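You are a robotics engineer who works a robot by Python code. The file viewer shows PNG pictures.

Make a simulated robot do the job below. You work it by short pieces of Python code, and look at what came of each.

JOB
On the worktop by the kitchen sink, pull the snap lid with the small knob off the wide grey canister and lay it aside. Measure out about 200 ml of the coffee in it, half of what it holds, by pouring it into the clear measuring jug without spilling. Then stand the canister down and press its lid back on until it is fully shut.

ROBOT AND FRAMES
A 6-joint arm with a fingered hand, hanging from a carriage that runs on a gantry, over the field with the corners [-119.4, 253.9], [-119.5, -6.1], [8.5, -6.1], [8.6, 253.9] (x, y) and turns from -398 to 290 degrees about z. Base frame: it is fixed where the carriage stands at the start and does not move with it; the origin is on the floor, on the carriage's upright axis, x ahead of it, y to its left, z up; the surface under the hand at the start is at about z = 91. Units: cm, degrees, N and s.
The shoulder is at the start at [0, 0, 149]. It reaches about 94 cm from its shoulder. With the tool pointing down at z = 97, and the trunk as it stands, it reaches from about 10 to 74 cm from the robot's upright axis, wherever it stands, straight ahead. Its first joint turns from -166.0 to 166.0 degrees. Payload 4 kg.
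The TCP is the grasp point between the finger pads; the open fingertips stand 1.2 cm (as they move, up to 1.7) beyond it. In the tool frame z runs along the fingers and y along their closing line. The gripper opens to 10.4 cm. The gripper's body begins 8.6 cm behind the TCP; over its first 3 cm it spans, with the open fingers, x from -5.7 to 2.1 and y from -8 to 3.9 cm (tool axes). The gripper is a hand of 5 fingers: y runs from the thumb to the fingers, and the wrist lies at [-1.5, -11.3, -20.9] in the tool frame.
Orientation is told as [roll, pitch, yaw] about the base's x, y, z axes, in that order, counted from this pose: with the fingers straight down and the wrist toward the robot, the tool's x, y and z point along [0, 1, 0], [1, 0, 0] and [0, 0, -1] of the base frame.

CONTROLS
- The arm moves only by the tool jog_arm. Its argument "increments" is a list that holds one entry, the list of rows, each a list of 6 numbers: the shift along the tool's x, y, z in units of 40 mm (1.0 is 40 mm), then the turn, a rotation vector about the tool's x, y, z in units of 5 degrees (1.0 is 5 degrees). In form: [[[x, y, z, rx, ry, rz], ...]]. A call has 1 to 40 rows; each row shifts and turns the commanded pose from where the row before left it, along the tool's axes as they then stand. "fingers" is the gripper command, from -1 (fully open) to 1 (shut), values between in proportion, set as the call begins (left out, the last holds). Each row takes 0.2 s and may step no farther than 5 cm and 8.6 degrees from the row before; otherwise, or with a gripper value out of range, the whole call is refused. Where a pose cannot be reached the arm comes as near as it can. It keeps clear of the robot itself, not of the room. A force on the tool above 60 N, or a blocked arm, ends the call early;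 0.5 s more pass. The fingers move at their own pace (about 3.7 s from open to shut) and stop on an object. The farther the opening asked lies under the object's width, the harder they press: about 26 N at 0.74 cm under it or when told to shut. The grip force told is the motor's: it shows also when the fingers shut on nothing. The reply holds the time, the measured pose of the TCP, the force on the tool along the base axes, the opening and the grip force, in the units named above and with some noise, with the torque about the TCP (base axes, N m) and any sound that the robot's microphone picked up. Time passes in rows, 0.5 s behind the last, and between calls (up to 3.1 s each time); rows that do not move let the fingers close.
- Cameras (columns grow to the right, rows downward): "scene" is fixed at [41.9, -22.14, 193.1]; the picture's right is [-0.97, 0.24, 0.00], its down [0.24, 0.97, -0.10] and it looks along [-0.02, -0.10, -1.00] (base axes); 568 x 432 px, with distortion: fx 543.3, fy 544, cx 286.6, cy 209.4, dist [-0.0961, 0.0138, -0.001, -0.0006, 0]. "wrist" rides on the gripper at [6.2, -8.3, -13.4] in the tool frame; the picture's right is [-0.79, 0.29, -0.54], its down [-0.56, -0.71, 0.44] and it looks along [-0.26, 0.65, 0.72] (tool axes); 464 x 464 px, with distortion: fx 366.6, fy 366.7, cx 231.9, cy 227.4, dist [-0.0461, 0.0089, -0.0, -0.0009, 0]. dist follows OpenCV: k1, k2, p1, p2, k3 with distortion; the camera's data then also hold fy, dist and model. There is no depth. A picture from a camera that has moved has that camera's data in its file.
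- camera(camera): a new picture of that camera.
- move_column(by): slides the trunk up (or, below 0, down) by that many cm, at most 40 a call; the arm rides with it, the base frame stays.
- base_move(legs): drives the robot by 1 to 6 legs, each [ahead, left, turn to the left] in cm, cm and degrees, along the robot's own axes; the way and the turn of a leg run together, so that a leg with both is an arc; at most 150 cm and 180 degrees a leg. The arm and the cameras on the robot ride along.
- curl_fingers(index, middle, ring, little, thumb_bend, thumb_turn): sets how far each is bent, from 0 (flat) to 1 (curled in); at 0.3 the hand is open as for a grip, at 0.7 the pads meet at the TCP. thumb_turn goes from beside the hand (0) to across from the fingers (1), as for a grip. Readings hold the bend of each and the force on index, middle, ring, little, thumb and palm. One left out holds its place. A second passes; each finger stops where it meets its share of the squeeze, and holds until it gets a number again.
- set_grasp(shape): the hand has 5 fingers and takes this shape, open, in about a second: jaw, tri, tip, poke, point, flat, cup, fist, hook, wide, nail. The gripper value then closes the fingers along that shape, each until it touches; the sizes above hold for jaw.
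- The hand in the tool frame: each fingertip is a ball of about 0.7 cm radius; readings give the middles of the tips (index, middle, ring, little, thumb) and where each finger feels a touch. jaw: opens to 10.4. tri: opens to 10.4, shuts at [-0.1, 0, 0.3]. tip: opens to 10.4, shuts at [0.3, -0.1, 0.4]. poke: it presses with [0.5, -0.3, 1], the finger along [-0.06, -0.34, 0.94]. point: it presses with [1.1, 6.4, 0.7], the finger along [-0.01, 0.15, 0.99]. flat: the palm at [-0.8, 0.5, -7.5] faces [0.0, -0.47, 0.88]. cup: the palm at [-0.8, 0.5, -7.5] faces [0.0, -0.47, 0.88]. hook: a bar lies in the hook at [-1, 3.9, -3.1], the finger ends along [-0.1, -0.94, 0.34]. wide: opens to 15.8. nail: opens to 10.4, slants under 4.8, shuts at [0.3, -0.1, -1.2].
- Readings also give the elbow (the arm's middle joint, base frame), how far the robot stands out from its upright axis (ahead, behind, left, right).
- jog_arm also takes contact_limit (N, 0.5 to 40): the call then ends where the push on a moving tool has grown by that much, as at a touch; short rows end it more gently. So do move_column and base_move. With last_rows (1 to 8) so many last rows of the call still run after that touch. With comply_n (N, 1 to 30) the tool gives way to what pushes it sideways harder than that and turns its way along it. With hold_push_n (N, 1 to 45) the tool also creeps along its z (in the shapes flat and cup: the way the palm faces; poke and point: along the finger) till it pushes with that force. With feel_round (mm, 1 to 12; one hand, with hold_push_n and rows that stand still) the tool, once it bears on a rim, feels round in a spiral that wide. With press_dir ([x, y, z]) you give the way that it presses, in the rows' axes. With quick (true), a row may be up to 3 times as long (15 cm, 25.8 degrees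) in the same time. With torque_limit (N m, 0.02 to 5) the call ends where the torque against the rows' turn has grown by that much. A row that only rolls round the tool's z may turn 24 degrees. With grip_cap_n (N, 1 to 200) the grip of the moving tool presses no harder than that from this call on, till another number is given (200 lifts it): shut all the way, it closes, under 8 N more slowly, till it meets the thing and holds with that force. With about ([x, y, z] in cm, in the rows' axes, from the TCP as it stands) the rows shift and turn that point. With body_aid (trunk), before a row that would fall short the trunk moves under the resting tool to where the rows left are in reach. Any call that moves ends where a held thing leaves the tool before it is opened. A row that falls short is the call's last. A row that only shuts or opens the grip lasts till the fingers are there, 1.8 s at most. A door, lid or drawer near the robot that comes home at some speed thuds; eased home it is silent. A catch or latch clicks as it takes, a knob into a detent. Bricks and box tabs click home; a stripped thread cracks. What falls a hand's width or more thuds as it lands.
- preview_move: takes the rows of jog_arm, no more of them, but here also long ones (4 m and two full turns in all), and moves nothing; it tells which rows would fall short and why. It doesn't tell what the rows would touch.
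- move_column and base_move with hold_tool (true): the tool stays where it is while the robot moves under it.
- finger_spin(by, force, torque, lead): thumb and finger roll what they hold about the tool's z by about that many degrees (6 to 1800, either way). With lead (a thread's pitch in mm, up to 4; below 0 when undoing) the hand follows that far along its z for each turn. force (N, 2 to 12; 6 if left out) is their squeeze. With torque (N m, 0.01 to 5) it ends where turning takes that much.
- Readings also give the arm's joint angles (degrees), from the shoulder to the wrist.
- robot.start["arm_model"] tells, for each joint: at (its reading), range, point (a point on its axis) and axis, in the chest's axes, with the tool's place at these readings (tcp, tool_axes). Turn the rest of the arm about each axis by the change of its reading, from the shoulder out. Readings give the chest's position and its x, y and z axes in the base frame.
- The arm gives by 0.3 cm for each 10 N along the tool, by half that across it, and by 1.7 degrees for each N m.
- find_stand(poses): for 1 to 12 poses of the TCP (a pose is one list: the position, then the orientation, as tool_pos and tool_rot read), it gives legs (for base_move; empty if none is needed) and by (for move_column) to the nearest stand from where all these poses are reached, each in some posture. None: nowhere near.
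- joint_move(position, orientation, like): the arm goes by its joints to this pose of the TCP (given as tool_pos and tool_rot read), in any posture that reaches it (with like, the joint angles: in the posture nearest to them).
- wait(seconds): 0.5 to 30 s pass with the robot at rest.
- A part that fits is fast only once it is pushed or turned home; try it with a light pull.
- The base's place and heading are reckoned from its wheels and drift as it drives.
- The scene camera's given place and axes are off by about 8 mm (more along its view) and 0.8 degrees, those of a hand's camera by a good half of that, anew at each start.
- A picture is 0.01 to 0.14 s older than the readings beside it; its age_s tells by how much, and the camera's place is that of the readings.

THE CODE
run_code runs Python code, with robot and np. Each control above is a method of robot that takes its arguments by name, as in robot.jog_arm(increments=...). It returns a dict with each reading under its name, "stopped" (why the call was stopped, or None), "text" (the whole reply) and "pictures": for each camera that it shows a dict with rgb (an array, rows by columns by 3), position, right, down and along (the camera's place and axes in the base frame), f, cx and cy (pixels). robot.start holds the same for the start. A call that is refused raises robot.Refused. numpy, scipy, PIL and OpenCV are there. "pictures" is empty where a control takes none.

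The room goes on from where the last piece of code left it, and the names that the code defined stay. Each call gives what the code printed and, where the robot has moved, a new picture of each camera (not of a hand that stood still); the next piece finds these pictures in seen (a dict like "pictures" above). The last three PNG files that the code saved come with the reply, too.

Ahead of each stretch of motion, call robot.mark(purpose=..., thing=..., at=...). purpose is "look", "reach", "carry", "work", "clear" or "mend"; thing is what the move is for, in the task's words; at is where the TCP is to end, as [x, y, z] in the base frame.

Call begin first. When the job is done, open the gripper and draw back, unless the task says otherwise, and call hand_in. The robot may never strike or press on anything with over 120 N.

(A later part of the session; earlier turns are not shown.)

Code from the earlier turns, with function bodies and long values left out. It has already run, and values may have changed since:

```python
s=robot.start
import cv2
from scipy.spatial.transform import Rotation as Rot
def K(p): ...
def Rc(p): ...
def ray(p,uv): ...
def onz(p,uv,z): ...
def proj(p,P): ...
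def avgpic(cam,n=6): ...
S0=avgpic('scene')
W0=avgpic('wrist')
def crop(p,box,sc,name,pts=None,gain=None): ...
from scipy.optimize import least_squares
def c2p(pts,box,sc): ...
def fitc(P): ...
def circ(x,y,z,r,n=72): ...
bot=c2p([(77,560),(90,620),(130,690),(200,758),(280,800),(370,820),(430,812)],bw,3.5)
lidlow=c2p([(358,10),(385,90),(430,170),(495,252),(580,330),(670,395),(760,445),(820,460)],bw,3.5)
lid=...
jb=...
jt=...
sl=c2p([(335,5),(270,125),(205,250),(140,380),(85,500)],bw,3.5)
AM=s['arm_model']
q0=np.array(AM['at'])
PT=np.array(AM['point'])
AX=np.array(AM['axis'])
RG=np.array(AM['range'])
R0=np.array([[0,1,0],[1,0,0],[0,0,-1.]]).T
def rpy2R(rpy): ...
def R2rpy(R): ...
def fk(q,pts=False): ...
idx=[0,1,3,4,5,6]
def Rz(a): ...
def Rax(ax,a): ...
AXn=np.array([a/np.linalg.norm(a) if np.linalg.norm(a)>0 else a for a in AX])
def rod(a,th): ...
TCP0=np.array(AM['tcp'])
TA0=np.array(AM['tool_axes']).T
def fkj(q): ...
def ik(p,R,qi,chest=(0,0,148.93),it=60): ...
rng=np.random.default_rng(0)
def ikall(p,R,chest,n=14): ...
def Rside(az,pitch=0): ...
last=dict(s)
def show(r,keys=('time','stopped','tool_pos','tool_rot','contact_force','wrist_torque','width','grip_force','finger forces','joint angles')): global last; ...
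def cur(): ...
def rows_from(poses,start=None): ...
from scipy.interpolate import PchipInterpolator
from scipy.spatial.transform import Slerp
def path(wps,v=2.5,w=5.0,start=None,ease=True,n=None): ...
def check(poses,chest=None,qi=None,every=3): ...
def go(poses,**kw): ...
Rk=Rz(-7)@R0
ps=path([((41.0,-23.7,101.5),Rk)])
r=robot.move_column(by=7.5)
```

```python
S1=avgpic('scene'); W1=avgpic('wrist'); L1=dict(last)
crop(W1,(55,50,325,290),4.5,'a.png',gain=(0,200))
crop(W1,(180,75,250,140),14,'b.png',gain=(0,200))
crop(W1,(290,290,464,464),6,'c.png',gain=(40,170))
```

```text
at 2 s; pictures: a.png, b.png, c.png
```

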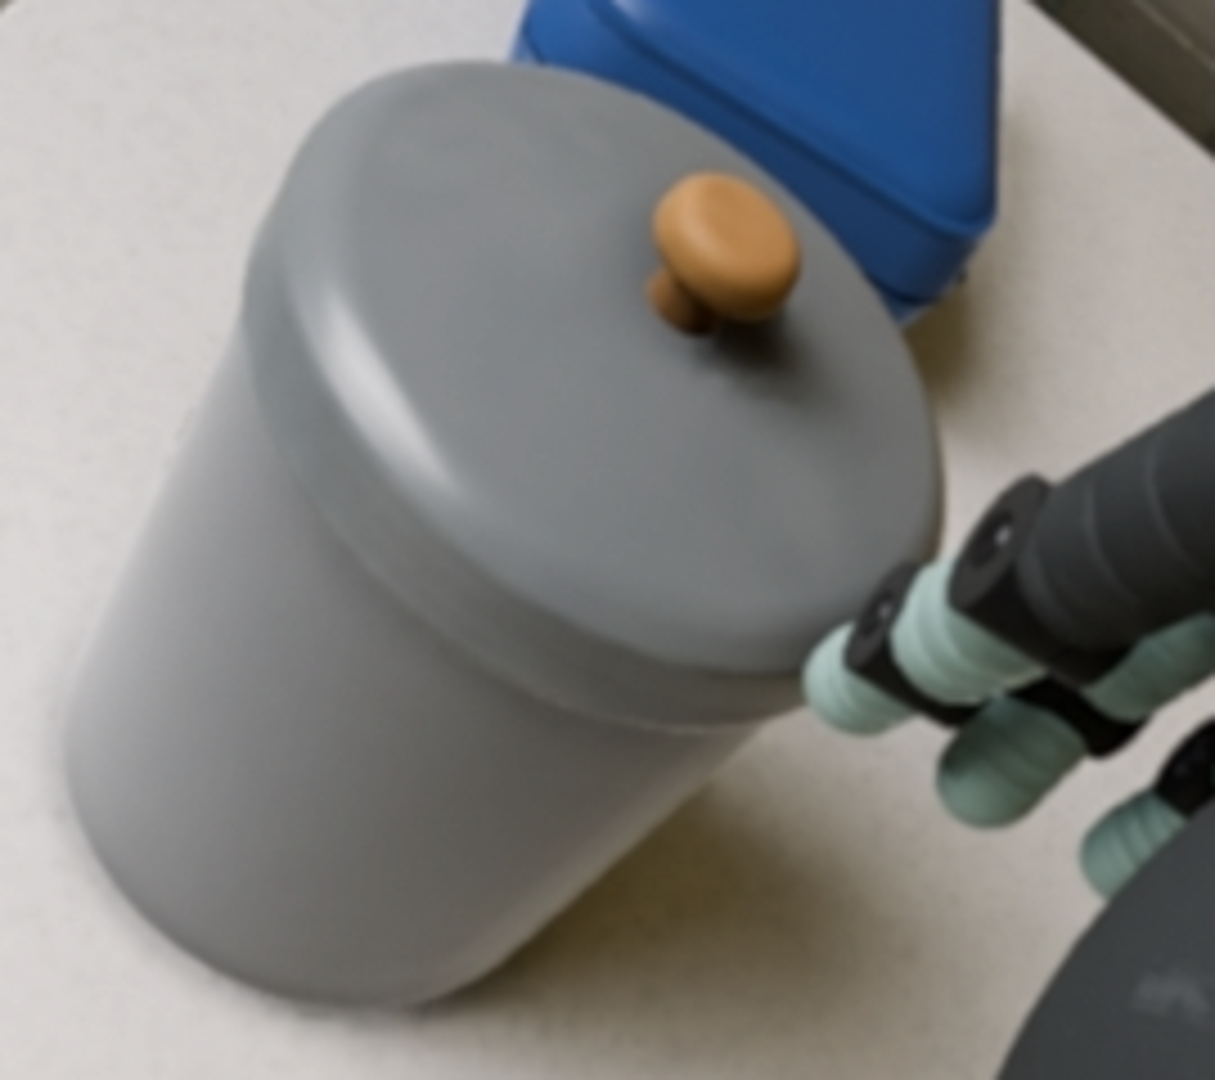

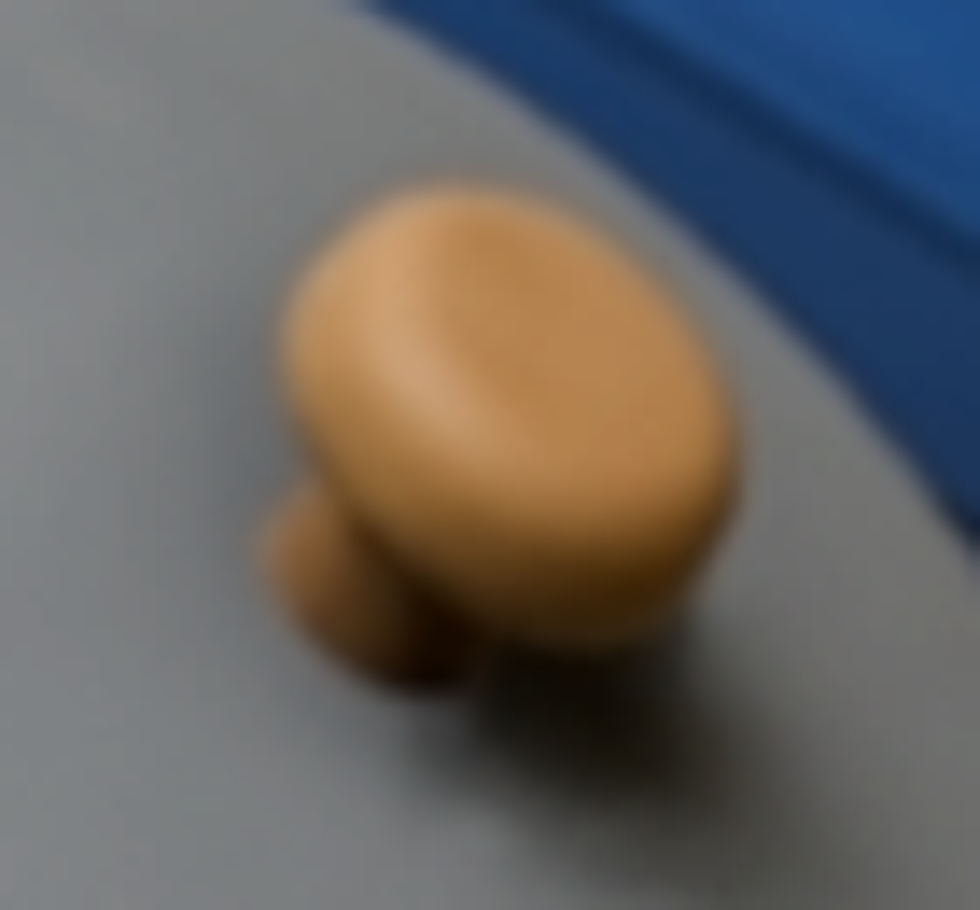

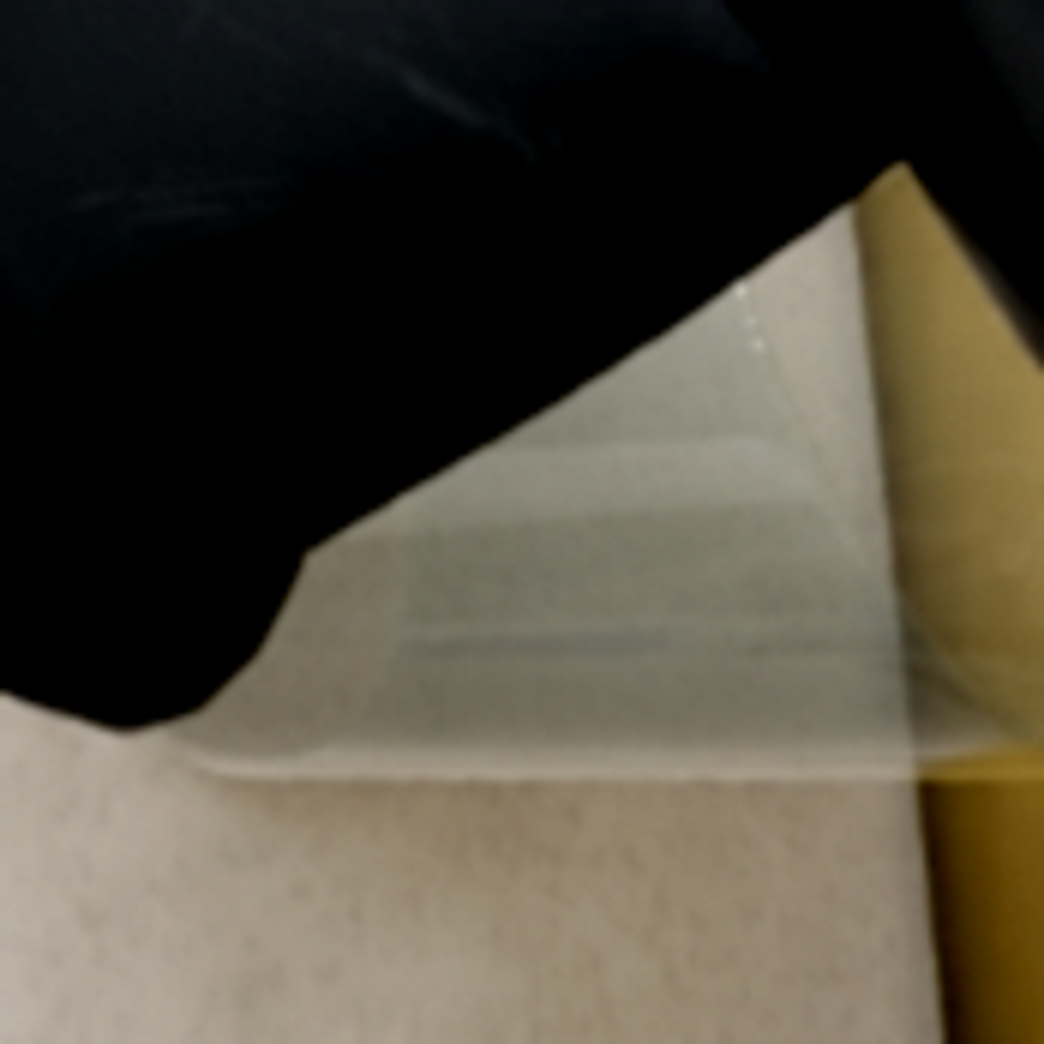

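```python
def adj(p,e):
    q=dict(p); R=Rc(p); u,_,vt=np.linalg.svd(R); R=u@vt
    q['position']=p['position']+R@e[:3]; R=R@Rot.from_rotvec(np.radians(e[3:6])).as_matrix()
    q['right'],q['down'],q['along']=R.T; return q
def rescirc(p,uv,x,y,z,r):
    c=proj(p,circ(x,y,z,r,360)); out=[]
    for a in uv:
        i=np.argmin(((c-a)**2).sum(1)); t=c[(i+1)%360]-c[i-1]; t/=np.linalg.norm(t); d=a-c[i]; out.append(t[0]*d[1]-t[1]*d[0])
    return np.array(out)
def ressil(p,uv,x,y,r):
    d=ray(p,uv); h=d[:,:2]/np.linalg.norm(d[:,:2],axis=1,keepdims=True); c=np.array([x,y])-p['position'][:2]
    dist=np.abs(h[:,0]*c[1]-h[:,1]*c[0]); rngs=(h@c)/np.linalg.norm(d[:,:2],axis=1)
    return (dist-r)/rngs*p['f']
b1=(55,50)
bot1=c2p([(68,770),(90,835),(140,905),(215,965),(300,998),(380,1005),(440,995)],b1,4.5)
low1=c2p([(245,340),(275,440),(340,540),(430,630),(540,697),(640,726),(720,728),(780,714)],b1,4.5)
sil1=c2p([(215,385),(160,510),(100,635),(735,755),(640,838),(530,935)],b1,4.5)
tips1=c2p([(857,681),(990,775),(1130,852)],b1,4.5)
knob1=c2p([(512,418)],(180,75),14); stem1=c2p([(377,590)],(180,75),14)
knobS=c2p([(460,478)],(170,255),10)
P1,R1=np.array(L1['tool_pos']),rpy2R(L1['tool_rot'])
tipsW=P1+np.array(L1['fingertips'])[:3]@R1.T
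def res(v):
    ew,es=v[:6],v[6:12]; x,y,r,zt,zl,rl,zk,zs=v[12:]
    w0,w1,s0=adj(W0,ew),adj(W1,ew),adj(S0,es)
    return np.r_[ew[:3]/0.3,ew[3:]/0.35,es[:3]/np.array([.5,.5,.9]),es[3:]/0.5,(zt-91)/0.5,
      rescirc(w0,bot,x,y,zt+0.15,r-0.05),rescirc(w1,bot1,x,y,zt+0.15,r-0.05),rescirc(w0,lidlow,x,y,zl,rl),rescirc(w1,low1,x,y,zl,rl),
      ressil(w0,sl[:4],x,y,r),ressil(w1,sil1,x,y,r),(proj(w1,tipsW)-tips1).ravel()/1.5,
      (proj(w1,[x,y,zk])-knob1).ravel(),(proj(w1,[x,y,zs])-stem1).ravel(),(proj(s0,[x,y,zk])-knobS).ravel()/0.3,rescirc(s0,lid,x,y,zl+0.8,rl+0.04)/0.5]
o=least_squares(res,np.r_[np.zeros(12),54.2,-19,5.4,91,103,5.5,107,105.5])
print(o.x[:6],o.x[6:12],o.x[12:]); print(o.fun); print(np.sqrt(np.diag(np.linalg.inv(o.jac.T@o.jac))))
EW,ES=o.x[:6],o.x[6:12]; x,y,r_,zt,zl,rl,zk,zs=o.x[12:]
w1=adj(W1,EW)
crop(W1,(55,50,325,290),4.5,'a.png',gain=(0,200),pts=[proj(w1,circ(x,y,zt,r_)),proj(w1,circ(x,y,zl,rl)),proj(w1,circ(x,y,zl+1.6,rl)),proj(w1,circ(x,y,zk+0.25,1.0)),proj(w1,circ(x,y,zk-0.25,1.0)),proj(w1,circ(x,y,zs,.6)),proj(w1,tipsW)])
```

```text
[-0.13  0.18  0.23 -0.07  0.19 -0.03] [ 0.05 -0.24  0.8   0.12  0.51 -0.  ] [ 53.27 -19.19   5.22  90.98 103.18   5.49 106.98 105.8 ]
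[-0.43  0.6   0.76 -0.2   0.55 -0.09  0.1  -0.49  0.89  0.25  1.01 -0.01 -0.05 -0.57 -0.13 -0.1  -0.09 -0.35  0.69  1.46  0.82  0.23 -0.38 -0.33
 -0.31 -0.01  0.63 -2.18 -0.86  0.39  0.94  0.24 -0.18  0.54 -0.15  1.05  0.58  0.08  0.44  0.57 -0.02 -0.69 -1.08 -0.27  0.06 -0.05 -0.62  0.07
 -0.72 -0.57  0.24  0.15  0.2   0.03 -0.17 -0.42  0.61  0.2   0.17  1.2   1.11  1.36  1.05 -1.2  -0.84  0.53  1.2   0.93 -0.25 -0.21 -0.16 -0.31
  0.29 -0.13 -0.08 -0.53 -0.14]
[0.09 0.11 0.24 0.26 0.21 0.26 0.41 0.41 0.75 0.27 0.28 0.49 0.2  0.1  0.04 0.18 0.16 0.05 0.18 0.19]
at 2 s; pictures: a.png
```

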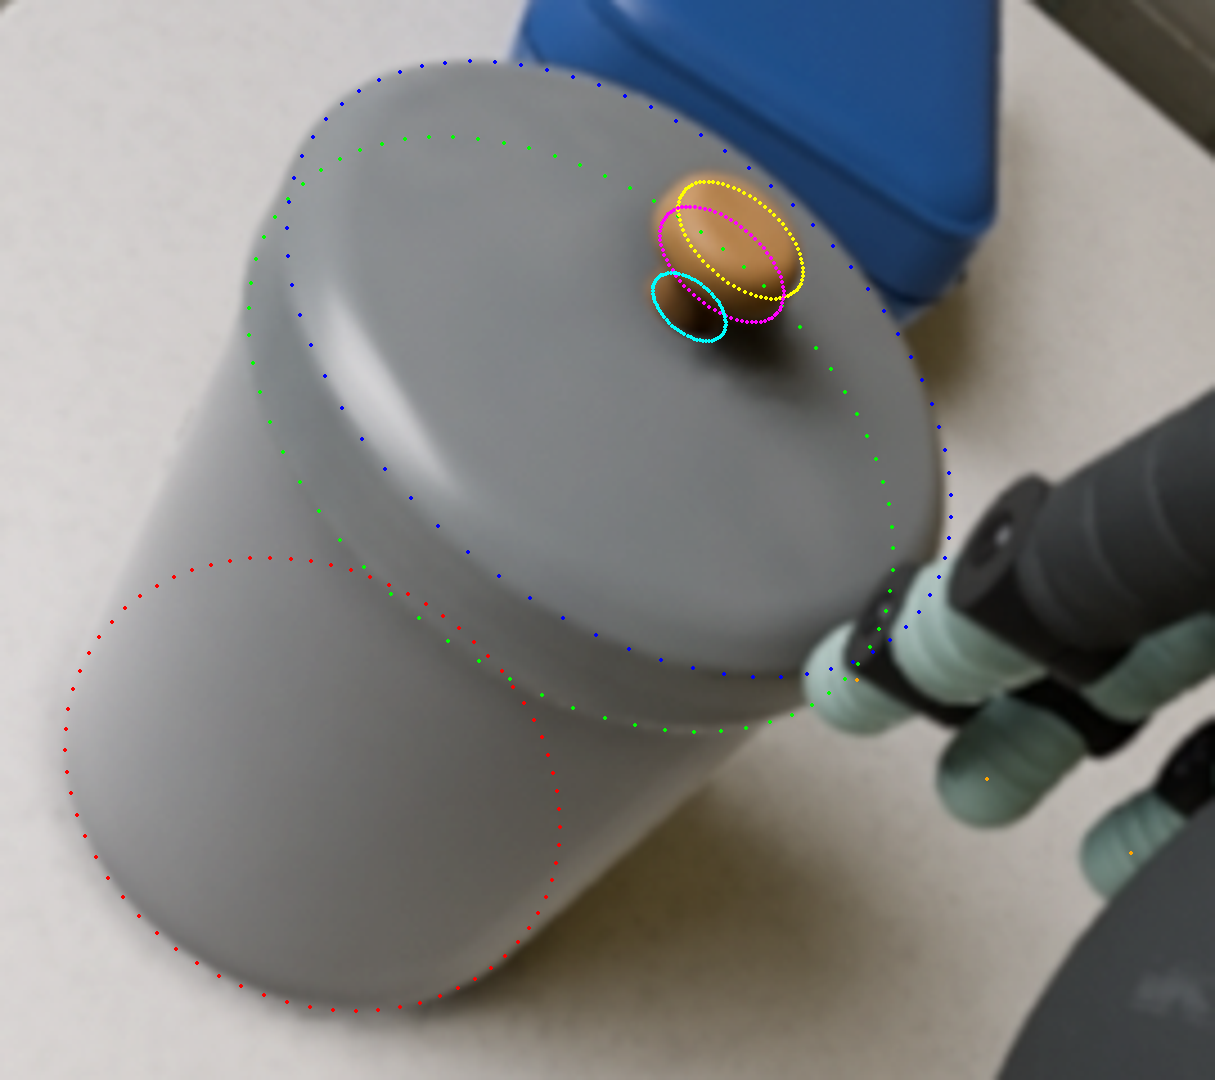

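```python
s0=adj(S0,ES)
print('jugbot',fitc(onz(s0,jb,91)))
for z in (105,106,107): print('jugtop',z,fitc(onz(s0,jt,z)))
Rk=Rz(-3)@R0
ps=path([((45.5,-21.3,109.0),Rk),((53.4,-19.2,110),Rk)])
q=check(ps,every=1)
print('to lid spot')
for yaw in (-25,-35):
    ps2=path([((42,-27.5,109),Rz(yaw*0.8)@R0),((37,-34,100),Rz(yaw)@R0),((36.5,-35.5,95),Rz(yaw)@R0)],start=ps[-1])
    check(ps2,qi=q,every=2)
def pourpose(lip,azp,beta,tilt,pitch=8,hrim=5.2,r=5.2,cz=-1.0):
    Rg=Rside(azp-beta,pitch); d=Rz(azp)@np.array([1,0,0.]); a=np.cross([0,0,1],d)
    zh=Rz(azp-beta)@np.array([1,0,0.])
    off=-(d*r+np.array([0,0,hrim]))-cz*zh
    T=Rax(a,tilt); return np.array(lip)+T@off, T@Rg
for ch in [(0,0,156.6),(0,0,148),(0,0,140)]:
  for azp,beta in [(20,55),(35,55),(50,55),(35,70),(50,70)]:
    d=Rz(azp)@np.array([1,0,0.]); lip=np.array([49.3,-44.5,108.5])-3*d
    print(ch,azp,beta,end=' ')
    q=np.array([20,10,0,70,30,10,90.])
    for t in (0,50,75):
        q,e,sv=ik(*pourpose(lip,azp,beta,t),q,ch); print(q[idx].round(0),round(e,1),round(sv,1),end=' | ')
    print()
```

```text
jugbot [ 48.96 -44.4    4.97   0.07]
jugtop 105 [ 49.05 -44.66   5.97   0.07]
jugtop 106 [ 48.96 -44.4    5.91   0.07]
jugtop 107 [ 48.88 -44.15   5.84   0.07]
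0 [ 42.5 -22.9 107.9] [ 49.  16.   0. 100. -84. -65.  45.] err 0.03 sv 5.7 dq 2.0
1 [ 44.  -22.  108.6] [ 46.  17.   0.  99. -83. -66.  46.] err 0.0 sv 5.5 dq 3.0
2 [ 46.  -21.1 109.1] [ 43.  18.   0.  98. -81. -67.  46.] err 0.0 sv 5.4 dq 3.0
3 [ 48.1 -20.4 109.5] [ 40.  20.   0.  96. -76. -68.  44.] err 0.0 sv 5.2 dq 5.0
4 [ 50.3 -19.8 109.8] [ 38.  21.   0.  93. -71. -69.  40.] err 0.0 sv 5.2 dq 6.0
5 [ 52.1 -19.4 110. ] [ 35.  22.   0.  91. -65. -69.  37.] err 0.0 sv 5.2 dq 6.0
6 [ 53.4 -19.2 110. ] [ 34.  23.   0.  89. -61. -69.  34.] err 0.0 sv 5.3 dq 4.0
to lid spot
0 [ 52.4 -19.8 110. ] [ 35.  23.   0.  91. -63. -70.  35.] err 0.0 sv 5.1 dq 2.0
2 [ 49.6 -21.6 109.9] [ 39.  20.   0.  95. -67. -70.  40.] err 0.0 sv 4.7 dq 2.0
4 [ 46.3 -23.9 109.7] [ 43.  18.   0.  99. -71. -71.  44.] err 0.0 sv 4.2 dq 2.0
6 [ 43.1 -26.4 109.2] [ 48.  15.   0. 101. -71. -71.  45.] err 0.0 sv 3.9 dq 2.0
8 [ 40.5 -29.1 108. ] [ 52.  13.   0. 102. -66. -70.  39.] err 0.0 sv 4.1 dq 5.0
10 [ 38.3 -31.8 104.4] [ 55.  10.   0.  98. -52. -66.  23.] err 0.0 sv 5.2 dq 8.0
12 [ 37.1 -33.8 100.5] [ 57.   8.   0.  92. -41. -61.  11.] err 0.0 sv 6.8 dq 5.0
14 [ 36.6 -34.9  97.3] [ 57.   8.   0.  85. -35. -56.   4.] err 0.0 sv 8.2 dq 3.0
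16 [ 36.5 -35.5  95. ] [ 57.   9.   0.  80. -32. -52.  -1.] err 0.0 sv 9.4 dq 2.0
0 [ 52.4 -19.8 110. ] [ 35.  22.   0.  91. -62. -70.  35.] err 0.0 sv 5.0 dq 2.0
2 [ 49.6 -21.6 109.9] [ 38.  19.   0.  96. -63. -71.  39.] err 0.0 sv 4.2 dq 3.0
4 [ 46.3 -23.9 109.7] [ 42.  16.   0. 101. -62. -73.  41.] err 0.0 sv 3.4 dq 2.0
6 [ 43.1 -26.4 109.2] [ 45.  12.   0. 105. -54. -75.  37.] err 0.0 sv 2.5 dq 5.0
8 [ 40.5 -29.1 108. ] [ 48.   9.   0. 106. -43. -74.  28.] err 0.0 sv 2.6 dq 4.0
10 [ 38.3 -31.8 104.4] [ 50.   6.   0. 101. -30. -69.  14.] err 0.01 sv 4.1 dq 6.0
12 [ 37.1 -33.8 100.5] [ 51.   5.   0.  95. -21. -63.   6.] err 0.0 sv 5.9 dq 4.0
14 [ 36.6 -34.9  97.3] [ 52.   6.   0.  89. -19. -57.   2.] err 0.0 sv 7.5 dq 3.0
16 [ 36.5 -35.5  95. ] [ 52.   6.   0.  84. -17. -53.   0.] err 0.0 sv 8.7 dq 2.0
(0, 0, 156.6) 20 55 [ 33.  19.  43.  41.  15. 103.] 0.0 4.9 | [33. 13. 67. 44.  5. 42.] 0.0 8.9 | [30. 14. 71. 47.  4. 14.] 0.0 9.4 | 
(0, 0, 156.6) 35 55 [47. 17. 49. 11. 18. 90.] 0.0 7.0 | [46. 11. 70. 15.  6. 37.] 0.0 10.4 | [43. 11. 76. 19.  4. 11.] 0.0 11.0 | 
(0, 0, 156.6) 50 55 [ 59.  26.  33. -19.  23.  76.] 0.0 3.9 | [ 59.  17.  62. -13.   9.  33.] 0.0 9.2 | [56. 14. 71. -9.  5. 10.] 0.0 10.7 | 
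(0, 0, 156.6) 35 70 [ 34.  25.  34.  40.  19. 105.] 0.0 3.4 | [38. 19. 49. 38. 27. 51.] 0.0 5.5 | [39. 16. 58. 30. 29. 21.] 0.0 6.9 | 
(0, 0, 156.6) 50 70 [47. 22. 40. 11. 21. 90.] 0.0 5.6 | [51. 19. 50.  6. 30. 40.] 0.0 7.1 | [52. 17. 56. -2. 32. 12.] 0.0 8.0 | 
(0, 0, 148) 20 55 [33. 11. 72. 39. -1. 89.] 0.0 9.9 | [33. 10. 87. 44. -7. 30.] 0.0 11.7 | [30. 13. 89. 47. -8.  2.] 0.0 12.0 | 
(0, 0, 148) 35 55 [47. 10. 74. 10. -1. 86.] 0.0 11.0 | [46.  9. 88. 15. -9. 33.] 0.0 12.1 | [ 43.  10.  92.  19. -11.   6.] 0.0 12.1 | 
(0, 0, 148) 50 55 [ 59.  16.  66. -17.   1.  83.] 0.0 9.6 | [ 59.  14.  81. -13.  -7.  36.] 0.0 11.9 | [ 56.  13.  87.  -9. -10.  12.] 0.0 12.4 | 
(0, 0, 148) 35 70 [35. 15. 68. 37. -0. 90.] 0.0 9.4 | [38. 12. 75. 33. 11. 39.] 0.0 9.9 | [40. 11. 80. 26. 14. 12.] 0.0 10.5 | 
(0, 0, 148) 50 70 [47. 14. 69. 10.  1. 86.] 0.0 10.4 | [51. 14. 74.  5. 12. 38.] 0.0 10.8 | [52. 13. 77. -1. 14. 13.] 0.0 11.1 | 
(0, 0, 140) 20 55 [ 33.  10.  89.  40. -13.  79.] 0.0 12.1 | [ 32.  12.  99.  47. -18.  19.] 0.0 12.2 | [ 30.  16. 101.  50. -17. -10.] 0.0 12.7 | 
(0, 0, 140) 35 55 [ 47.   9.  90.  11. -15.  84.] 0.0 11.8 | [ 46.  11. 100.  16. -22.  29.] 0.0 10.8 | [ 43.  13. 103.  21. -24.   1.] 0.0 10.6 | 
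(0, 0, 140) 50 55 [ 59.  14.  83. -17. -13.  87.] 0.0 11.8 | [ 59.  16.  93. -13. -21.  39.] 0.0 11.8 | [ 56.  16.  98. -10. -23.  14.] 0.0 11.2 | 
(0, 0, 140) 35 70 [ 35.  13.  85.  39. -13.  80.] 0.0 11.9 | [39. 12. 91. 32. -2. 31.] 0.0 12.0 | [40. 12. 94. 25.  1.  6.] 0.0 12.3 | 
(0, 0, 140) 50 70 [ 47.  12.  85.  11. -14.  84.] 0.0 12.3 | [51. 13. 88.  5. -3. 36.] 0.0 12.5 | [52. 14. 91. -1.  0. 13.] 0.0 12.6 |
at 2 s; pictures: none, as the robot has not moved
```

```python
robot.mark(purpose='reach',thing='knob of the snap lid',at=[53.4,-19.2,107.1])
r=robot.set_grasp(shape='tri'); show(r)
ps=path([((45.5,-21.3,108.8),Rk),((50,-19.9,109.9),Rk),((53.4,-19.2,109.6),Rk)],v=2.0)
print(robot.preview_move(increments=[rows_from(ps)])['text'])
r=go(ps,fingers=0.1)
```

```text
time: 3.0
tool_pos: [41.53, -23.57, 107.32]
tool_rot: [0.0, -0.2, -3.8]
contact_force: [-0.3, -0.1, 0.8]
wrist_torque: [-0.01, -0.01, 0.0]
width: 10.38
grip_force: 0.0
shape: tri
bend: [0.3, 0.3, 0.93, 0.93, 0.3, 0.98]
finger forces: [0.0, 0.0, 0.0, 0.0, 0.1, 0.0]
fingertips: [[1.15, 5.78, 0.29], [-1.01, 5.89, 0.43], [-2.62, -0.83, -5.23], [-4.16, -1.17, -5.72], [0.05, -5.86, 0.25]]
joint angles: [50.6, 14.7, 0.0, 99.7, -83.7, -63.8, 42.7]
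elbow: [8.74, -9.94, 120.96]
trunk travel left (down, up): [-59.6, 0.2]
robot x, y, heading: [0.37, -0.26, 0.5]
stands out: [49.1, 10.0, 10.0, 35.0]
chest position: [0.0, -0.01, 156.6]
chest axes: [[1.0, 0.0, 0.0], [0.0, 1.0, 0.0], [0.0, 0.0, 1.0]]
every row is in reach
fingertips at the last pose, as now bent (base frame): [[59.3, -18.5, 109.3], [59.3, -20.6, 109.2], [52.5, -21.8, 114.8], [52.1, -23.4, 115.3], [47.5, -18.9, 109.4]]
time: 5.2
tool_pos: [53.43, -19.25, 109.63]
tool_rot: [0.0, 0.0, -3.3]
contact_force: [0.2, -0.3, -0.3]
wrist_torque: [-0.01, 0.01, 0.02]
width: 4.61
grip_force: 0.1
shape: tri
bend: [0.52, 0.52, 0.95, 0.96, 0.52, 1.0]
finger forces: [0.0, 0.0, 0.0, 0.0, 0.1, 0.0]
fingertips: [[0.81, 2.96, 0.38], [-0.99, 3.01, 0.43], [-2.6, -0.68, -5.55], [-4.18, -0.95, -6.0], [-0.02, -3.27, 0.24]]
joint angles: [33.7, 22.9, 0.0, 88.8, -58.5, -69.1, 31.6]
elbow: [15.17, -9.91, 123.41]
joints allow a turn about the tool's z of: [0.0, -20.0]
trunk travel left (down, up): [-59.6, 0.2]
robot x, y, heading: [0.37, -0.26, 0.5]
stands out: [59.9, 9.8, 9.8, 29.3]
chest position: [0.0, -0.01, 156.6]
chest axes: [[1.0, 0.0, 0.0], [0.0, 1.0, 0.0], [0.0, 0.0, 1.0]]
at 5 s; pictures: scene, wrist
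```

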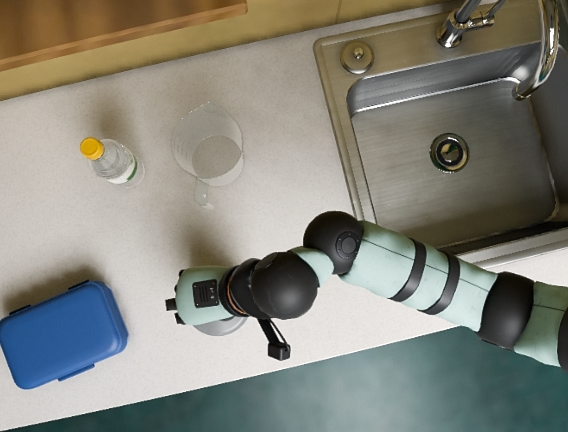

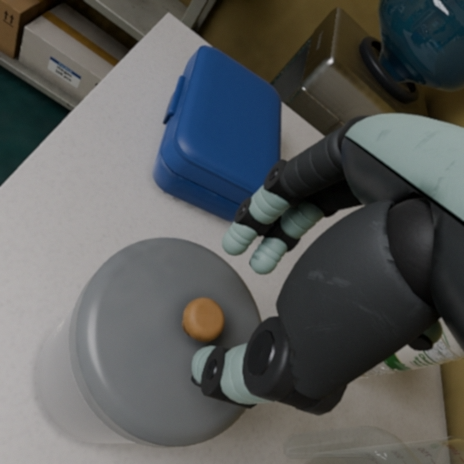

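```python
W2=avgpic('wrist'); L2=dict(last); S2=avgpic('scene')
def tipsw(L): return np.array(L['tool_pos'])+np.array(L['fingertips'])@rpy2R(L['tool_rot']).T
w2=adj(W2,EW)
crop(W2,(20,200,320,464),4,'a.png',gain=(0,200),pts=[proj(w2,circ(x,y,zt,r_)),proj(w2,circ(x,y,zl,rl)),proj(w2,circ(x,y,zl+1.6,rl)),proj(w2,circ(x,y,zk,1.0)),proj(w2,tipsw(L2))])
crop(W2,(170,210,300,400),6,'b.png',gain=(0,200))
crop(W2,(20,200,320,464),4,'c.png',gain=(40,200))
def knobc(p,box):
    a=p['rgb'][box[1]:box[3],box[0]:box[2]].astype(float); m=((a[...,0]-a[...,2])/(a[...,0]+a[...,2]+10)>0.2)
    n,l,st,c=cv2.connectedComponentsWithStats(m.astype(np.uint8)); i=1+np.argmax(st[1:,4]); return c[i]+box[:2],st[i]
print(knobc(W2,(170,280,240,360)),knobc(S0,(200,285,230,315)),knobS)
```

```text
(array([203.4 , 319.71]), array([  12,   18,   43,   44, 1490], dtype=int32)) (array([214.96, 301.  ]), array([  9,  10,  14,  14, 145], dtype=int32)) [[215.5 302.3]]
at 5 s; pictures: a.png, b.png, c.png
```

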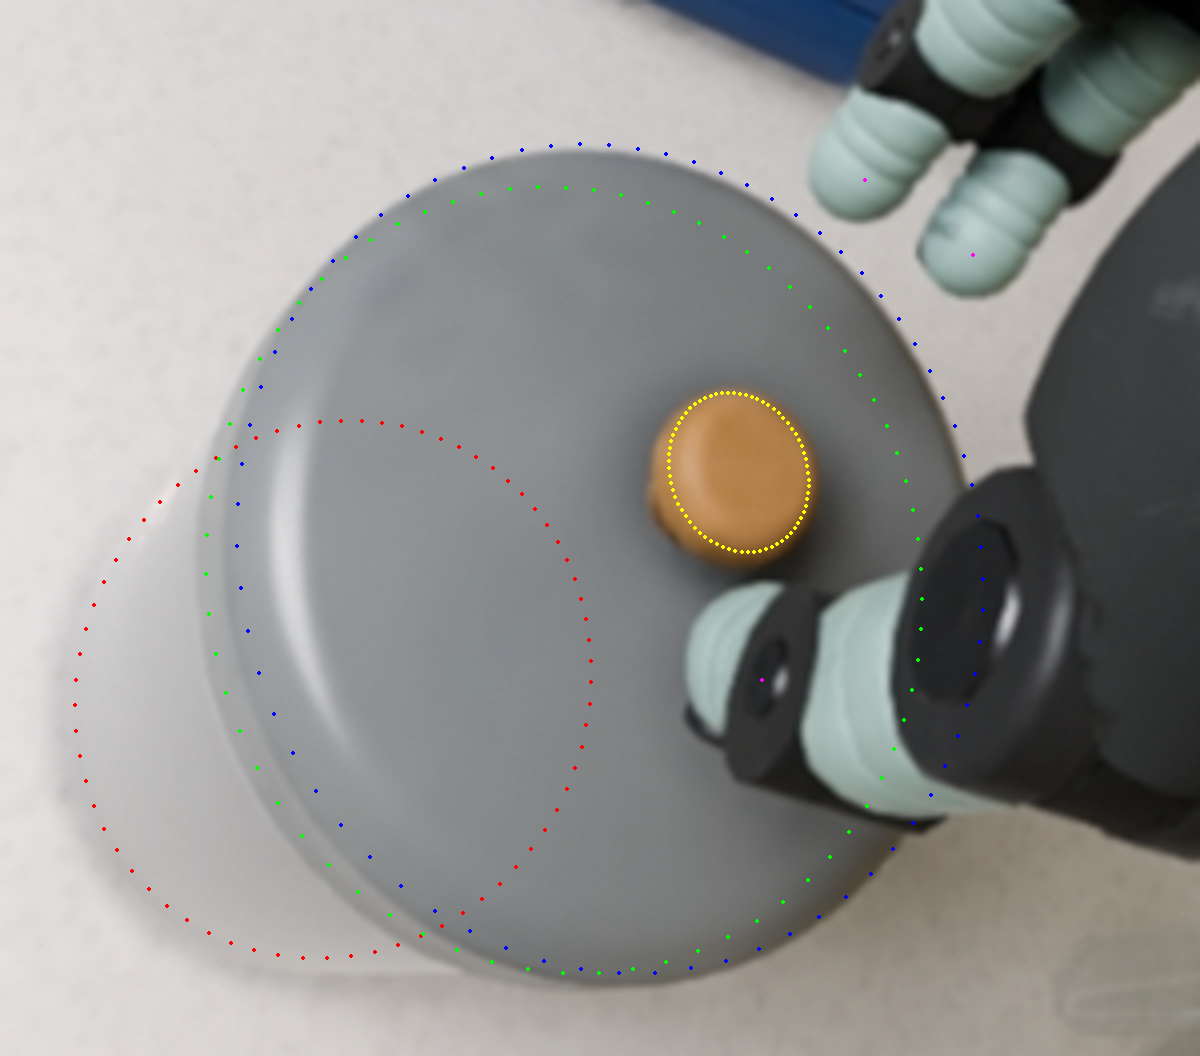

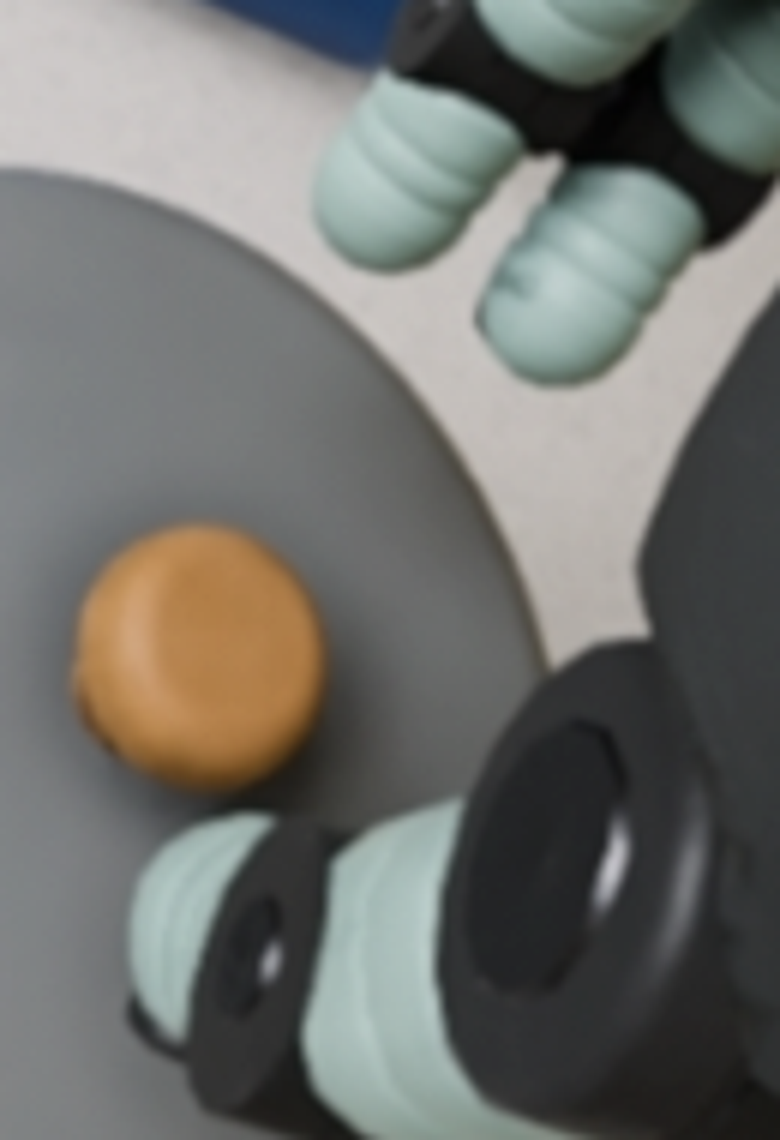

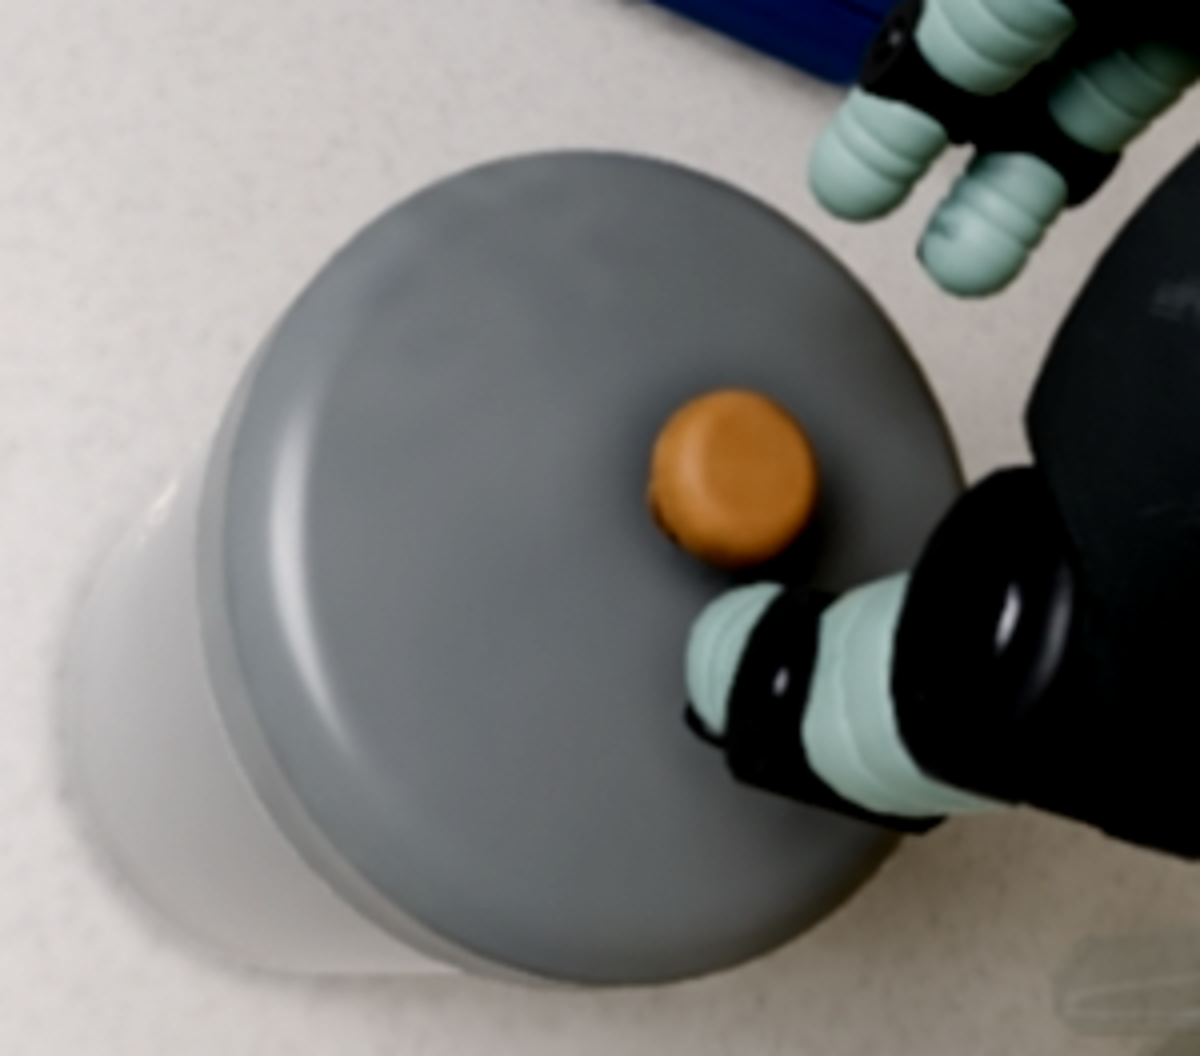

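```python
b2=(20,200)
low2=c2p([(215,440),(198,520),(200,630),(230,750),(300,860),(390,935),(480,975)],b2,4)
bot2=c2p([(68,640),(62,720),(85,820),(140,900),(230,960)],b2,4)
sil2=c2p([(330,973),(440,971),(170,487)],b2,4)
tips2=c2p([(385,200),(555,310)],(170,210),6)
knob2=c2p([(203,655)],(170,210),6)
def res(v):
    ew,es=v[:6],v[6:12]; x,y,r,zt,zl,rl,zk,zs=v[12:20]
    e0,e1,e2=v[20:26],v[26:32],v[32:38]
    w0,w1,w2,s0=adj(W0,ew+e0),adj(W1,ew+e1),adj(W2,ew+e2),adj(S0,es)
    return np.r_[ew[:3]/0.3,ew[3:]/0.35,es[:3]/np.array([.5,.5,.9]),es[3:]/0.5,(zt-91)/0.5,v[20:]/np.tile([.04,.04,.04,.08,.08,.08],3),
      rescirc(w0,bot,x,y,zt+0.15,r-0.05),rescirc(w1,bot1,x,y,zt+0.15,r-0.05),rescirc(w2,bot2,x,y,zt+0.15,r-0.05)/2,rescirc(w0,lidlow,x,y,zl,rl),rescirc(w1,low1,x,y,zl,rl),rescirc(w2,low2,x,y,zl,rl),
      ressil(w0,sl[:4],x,y,r),ressil(w1,sil1,x,y,r),ressil(w2,sil2,x,y,r),(proj(w1,tipsW)-tips1).ravel()/2,(proj(w2,tipsw(L2)[:2])-tips2).ravel()/2,
      (proj(w1,[x,y,zk])-knob1).ravel(),(proj(w2,[x,y,zk])-knob2).ravel(),(proj(w1,[x,y,zs])-stem1).ravel(),(proj(s0,[x,y,zk])-knobS).ravel()/0.3,rescirc(s0,lid,x,y,zl+0.8,rl+0.04)/0.5]
o=least_squares(res,np.r_[o.x[:20],np.zeros(18)])
print(o.x[:6],o.x[6:12],o.x[12:20]); print(o.fun); print(np.sqrt(np.diag(np.linalg.inv(o.jac.T@o.jac)))[:20])
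EW,ES=o.x[:6],o.x[6:12]; x,y,r_,zt,zl,rl,zk,zs=o.x[12:20]
```

```text
[-0.09  0.31  0.07  0.27  0.1  -0.14] [ 0.1  -0.19  1.17  0.1   0.62 -0.03] [ 52.99 -19.09   5.21  91.34 103.37   5.45 107.2  106.  ]
[-0.31  1.05  0.25  0.77  0.28 -0.41  0.2  -0.38  1.3   0.19  1.24 -0.06  0.67 -0.67 -0.69 -0.34  0.49 -0.4  -0.35  0.27  0.7  -0.19 -0.67 -0.24
  0.24  0.36  0.13  0.56  0.36  0.7   0.02 -0.13  0.29  0.22  0.03 -0.51  0.09  0.48  0.47 -0.05 -0.58 -0.48 -0.45 -0.18  0.41  1.34  0.88  0.55
  0.33  0.65 -1.82 -0.62  0.57  1.09  0.35 -0.14  0.45 -0.4   0.53  0.09 -0.31  0.19  0.47  0.03 -0.5  -0.75  0.24 -0.11 -0.62  0.14  0.09 -0.02
  0.23 -0.1   0.26  0.19 -0.34 -0.56 -1.24 -0.98  0.18  0.   -0.06  0.31  0.43 -0.41 -0.05 -0.56 -0.5   0.01 -0.14 -0.34  0.62  0.59 -0.13  0.78
  1.02  0.39 -0.37  0.49  0.95  0.73 -1.21 -0.75  0.58  1.24  0.97 -0.22 -0.19 -0.13 -0.28  0.34 -0.06  0.   -0.45 -0.09]
[0.08 0.09 0.24 0.2  0.2  0.18 0.41 0.41 0.64 0.27 0.28 0.49 0.17 0.1  0.03 0.19 0.17 0.04 0.18 0.19]
at 5 s; pictures: none, as the robot has not moved
```

```python
robot.mark(purpose='reach',thing='knob of the snap lid',at=[53.1,-19.02,107.35])
r=go(path([((53.1,-19.02,107.35),Rk)],v=0.8),contact_limit=5)
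if r['stopped'] is None:
    r=robot.jog_arm(increments=[[[0]*6]*4],fingers=1); show(r)
```

```text
time: 6.7
tool_pos: [53.13, -19.06, 107.25]
tool_rot: [0.0, -0.1, -2.9]
contact_force: [0.3, 0.5, 0.3]
wrist_torque: [-0.01, 0.01, 0.02]
width: 4.61
grip_force: 0.0
shape: tri
bend: [0.52, 0.52, 0.95, 0.96, 0.52, 1.0]
finger forces: [0.1, 0.0, 0.1, 0.1, 0.0, 0.1]
fingertips: [[0.81, 2.96, 0.38], [-0.99, 3.01, 0.43], [-2.6, -0.68, -5.55], [-4.18, -0.95, -6.0], [-0.02, -3.27, 0.24]]
joint angles: [33.1, 20.3, 0.0, 87.7, -50.9, -66.9, 23.5]
elbow: [13.73, -9.14, 122.36]
joints allow a turn about the tool's z of: [10.0, -30.0]
trunk travel left (down, up): [-59.6, 0.2]
robot x, y, heading: [0.37, -0.26, 0.5]
stands out: [59.6, 9.8, 9.8, 27.9]
chest position: [0.0, -0.01, 156.6]
chest axes: [[1.0, 0.0, 0.0], [0.0, 1.0, 0.0], [0.0, 0.0, 1.0]]
time: 9.2
tool_pos: [53.14, -19.06, 107.28]
tool_rot: [0.0, -0.1, -2.9]
contact_force: [0.7, 1.0, 0.6]
mean force: [0.15, -0.16, 0.28]
wrist_torque: [0.0, -0.03, -0.04]
width: 1.05
grip_force: 25.8
shape: tri
bend: [0.66, 0.66, 1.0, 1.0, 0.64, 1.0]
finger forces: [11.5, 12.0, 0.1, 0.0, 22.9, 0.1]
fingertips: [[0.73, 1.19, 0.37], [-0.99, 1.2, 0.46], [-2.75, -0.7, -6.34], [-4.23, -0.92, -6.86], [-0.14, -1.45, 0.28]]
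touch: [[0.42, 0.88, 0.47], [-0.81, 0.93, 0.43], -, -, [-0.05, -0.96, 0.42]]
joint angles: [33.1, 20.3, 0.0, 87.8, -50.9, -66.9, 23.5]
elbow: [13.73, -9.14, 122.36]
joints allow a turn about the tool's z of: [10.0, -30.0]
trunk travel left (down, up): [-59.6, 0.2]
robot x, y, heading: [0.37, -0.26, 0.5]
stands out: [58.3, 9.8, 9.8, 27.9]
chest position: [0.0, -0.01, 156.6]
chest axes: [[1.0, 0.0, 0.0], [0.0, 1.0, 0.0], [0.0, 0.0, 1.0]]
heard: pop
at 9 s; pictures: scene, wrist
```

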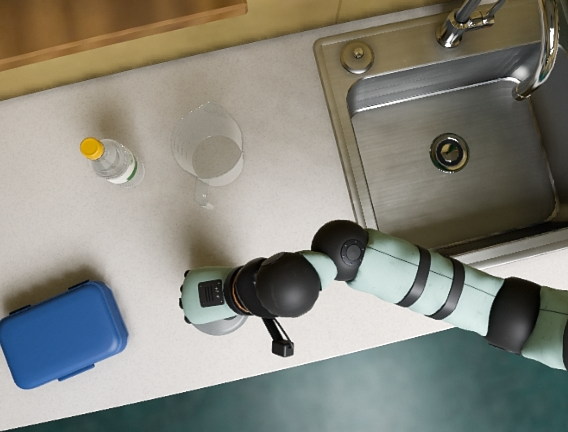

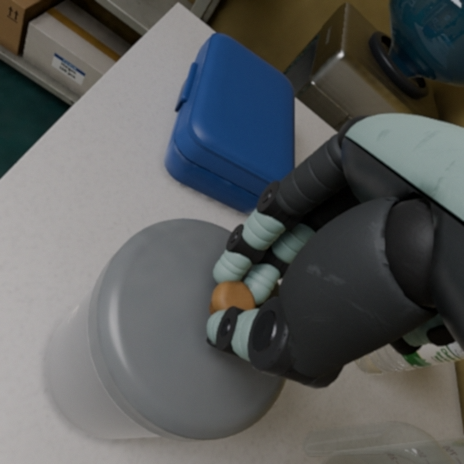

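```python
W3=avgpic('wrist'); L3=dict(last); S3=avgpic('scene')
w3=adj(W3,EW)
crop(W3,(20,200,320,464),4,'a.png',gain=(20,200),pts=[proj(w3,circ(x,y,zt,r_)),proj(w3,circ(x,y,zl,rl)),proj(w3,circ(x,y,zl+1.5,rl-0.05)),proj(w3,circ(x,y,zk,1.05)),proj(w3,tipsw(L3))])
w2=adj(W2,EW)
crop(W2,(20,200,320,464),4,'b.png',gain=(20,200),pts=[proj(w2,circ(x,y,zt,r_)),proj(w2,circ(x,y,zl,rl)),proj(w2,circ(x,y,zl+1.5,rl-0.05)),proj(w2,circ(x,y,zk,1.05)),proj(w2,tipsw(L2))])
```

```text
at 9 s; pictures: a.png, b.png
```

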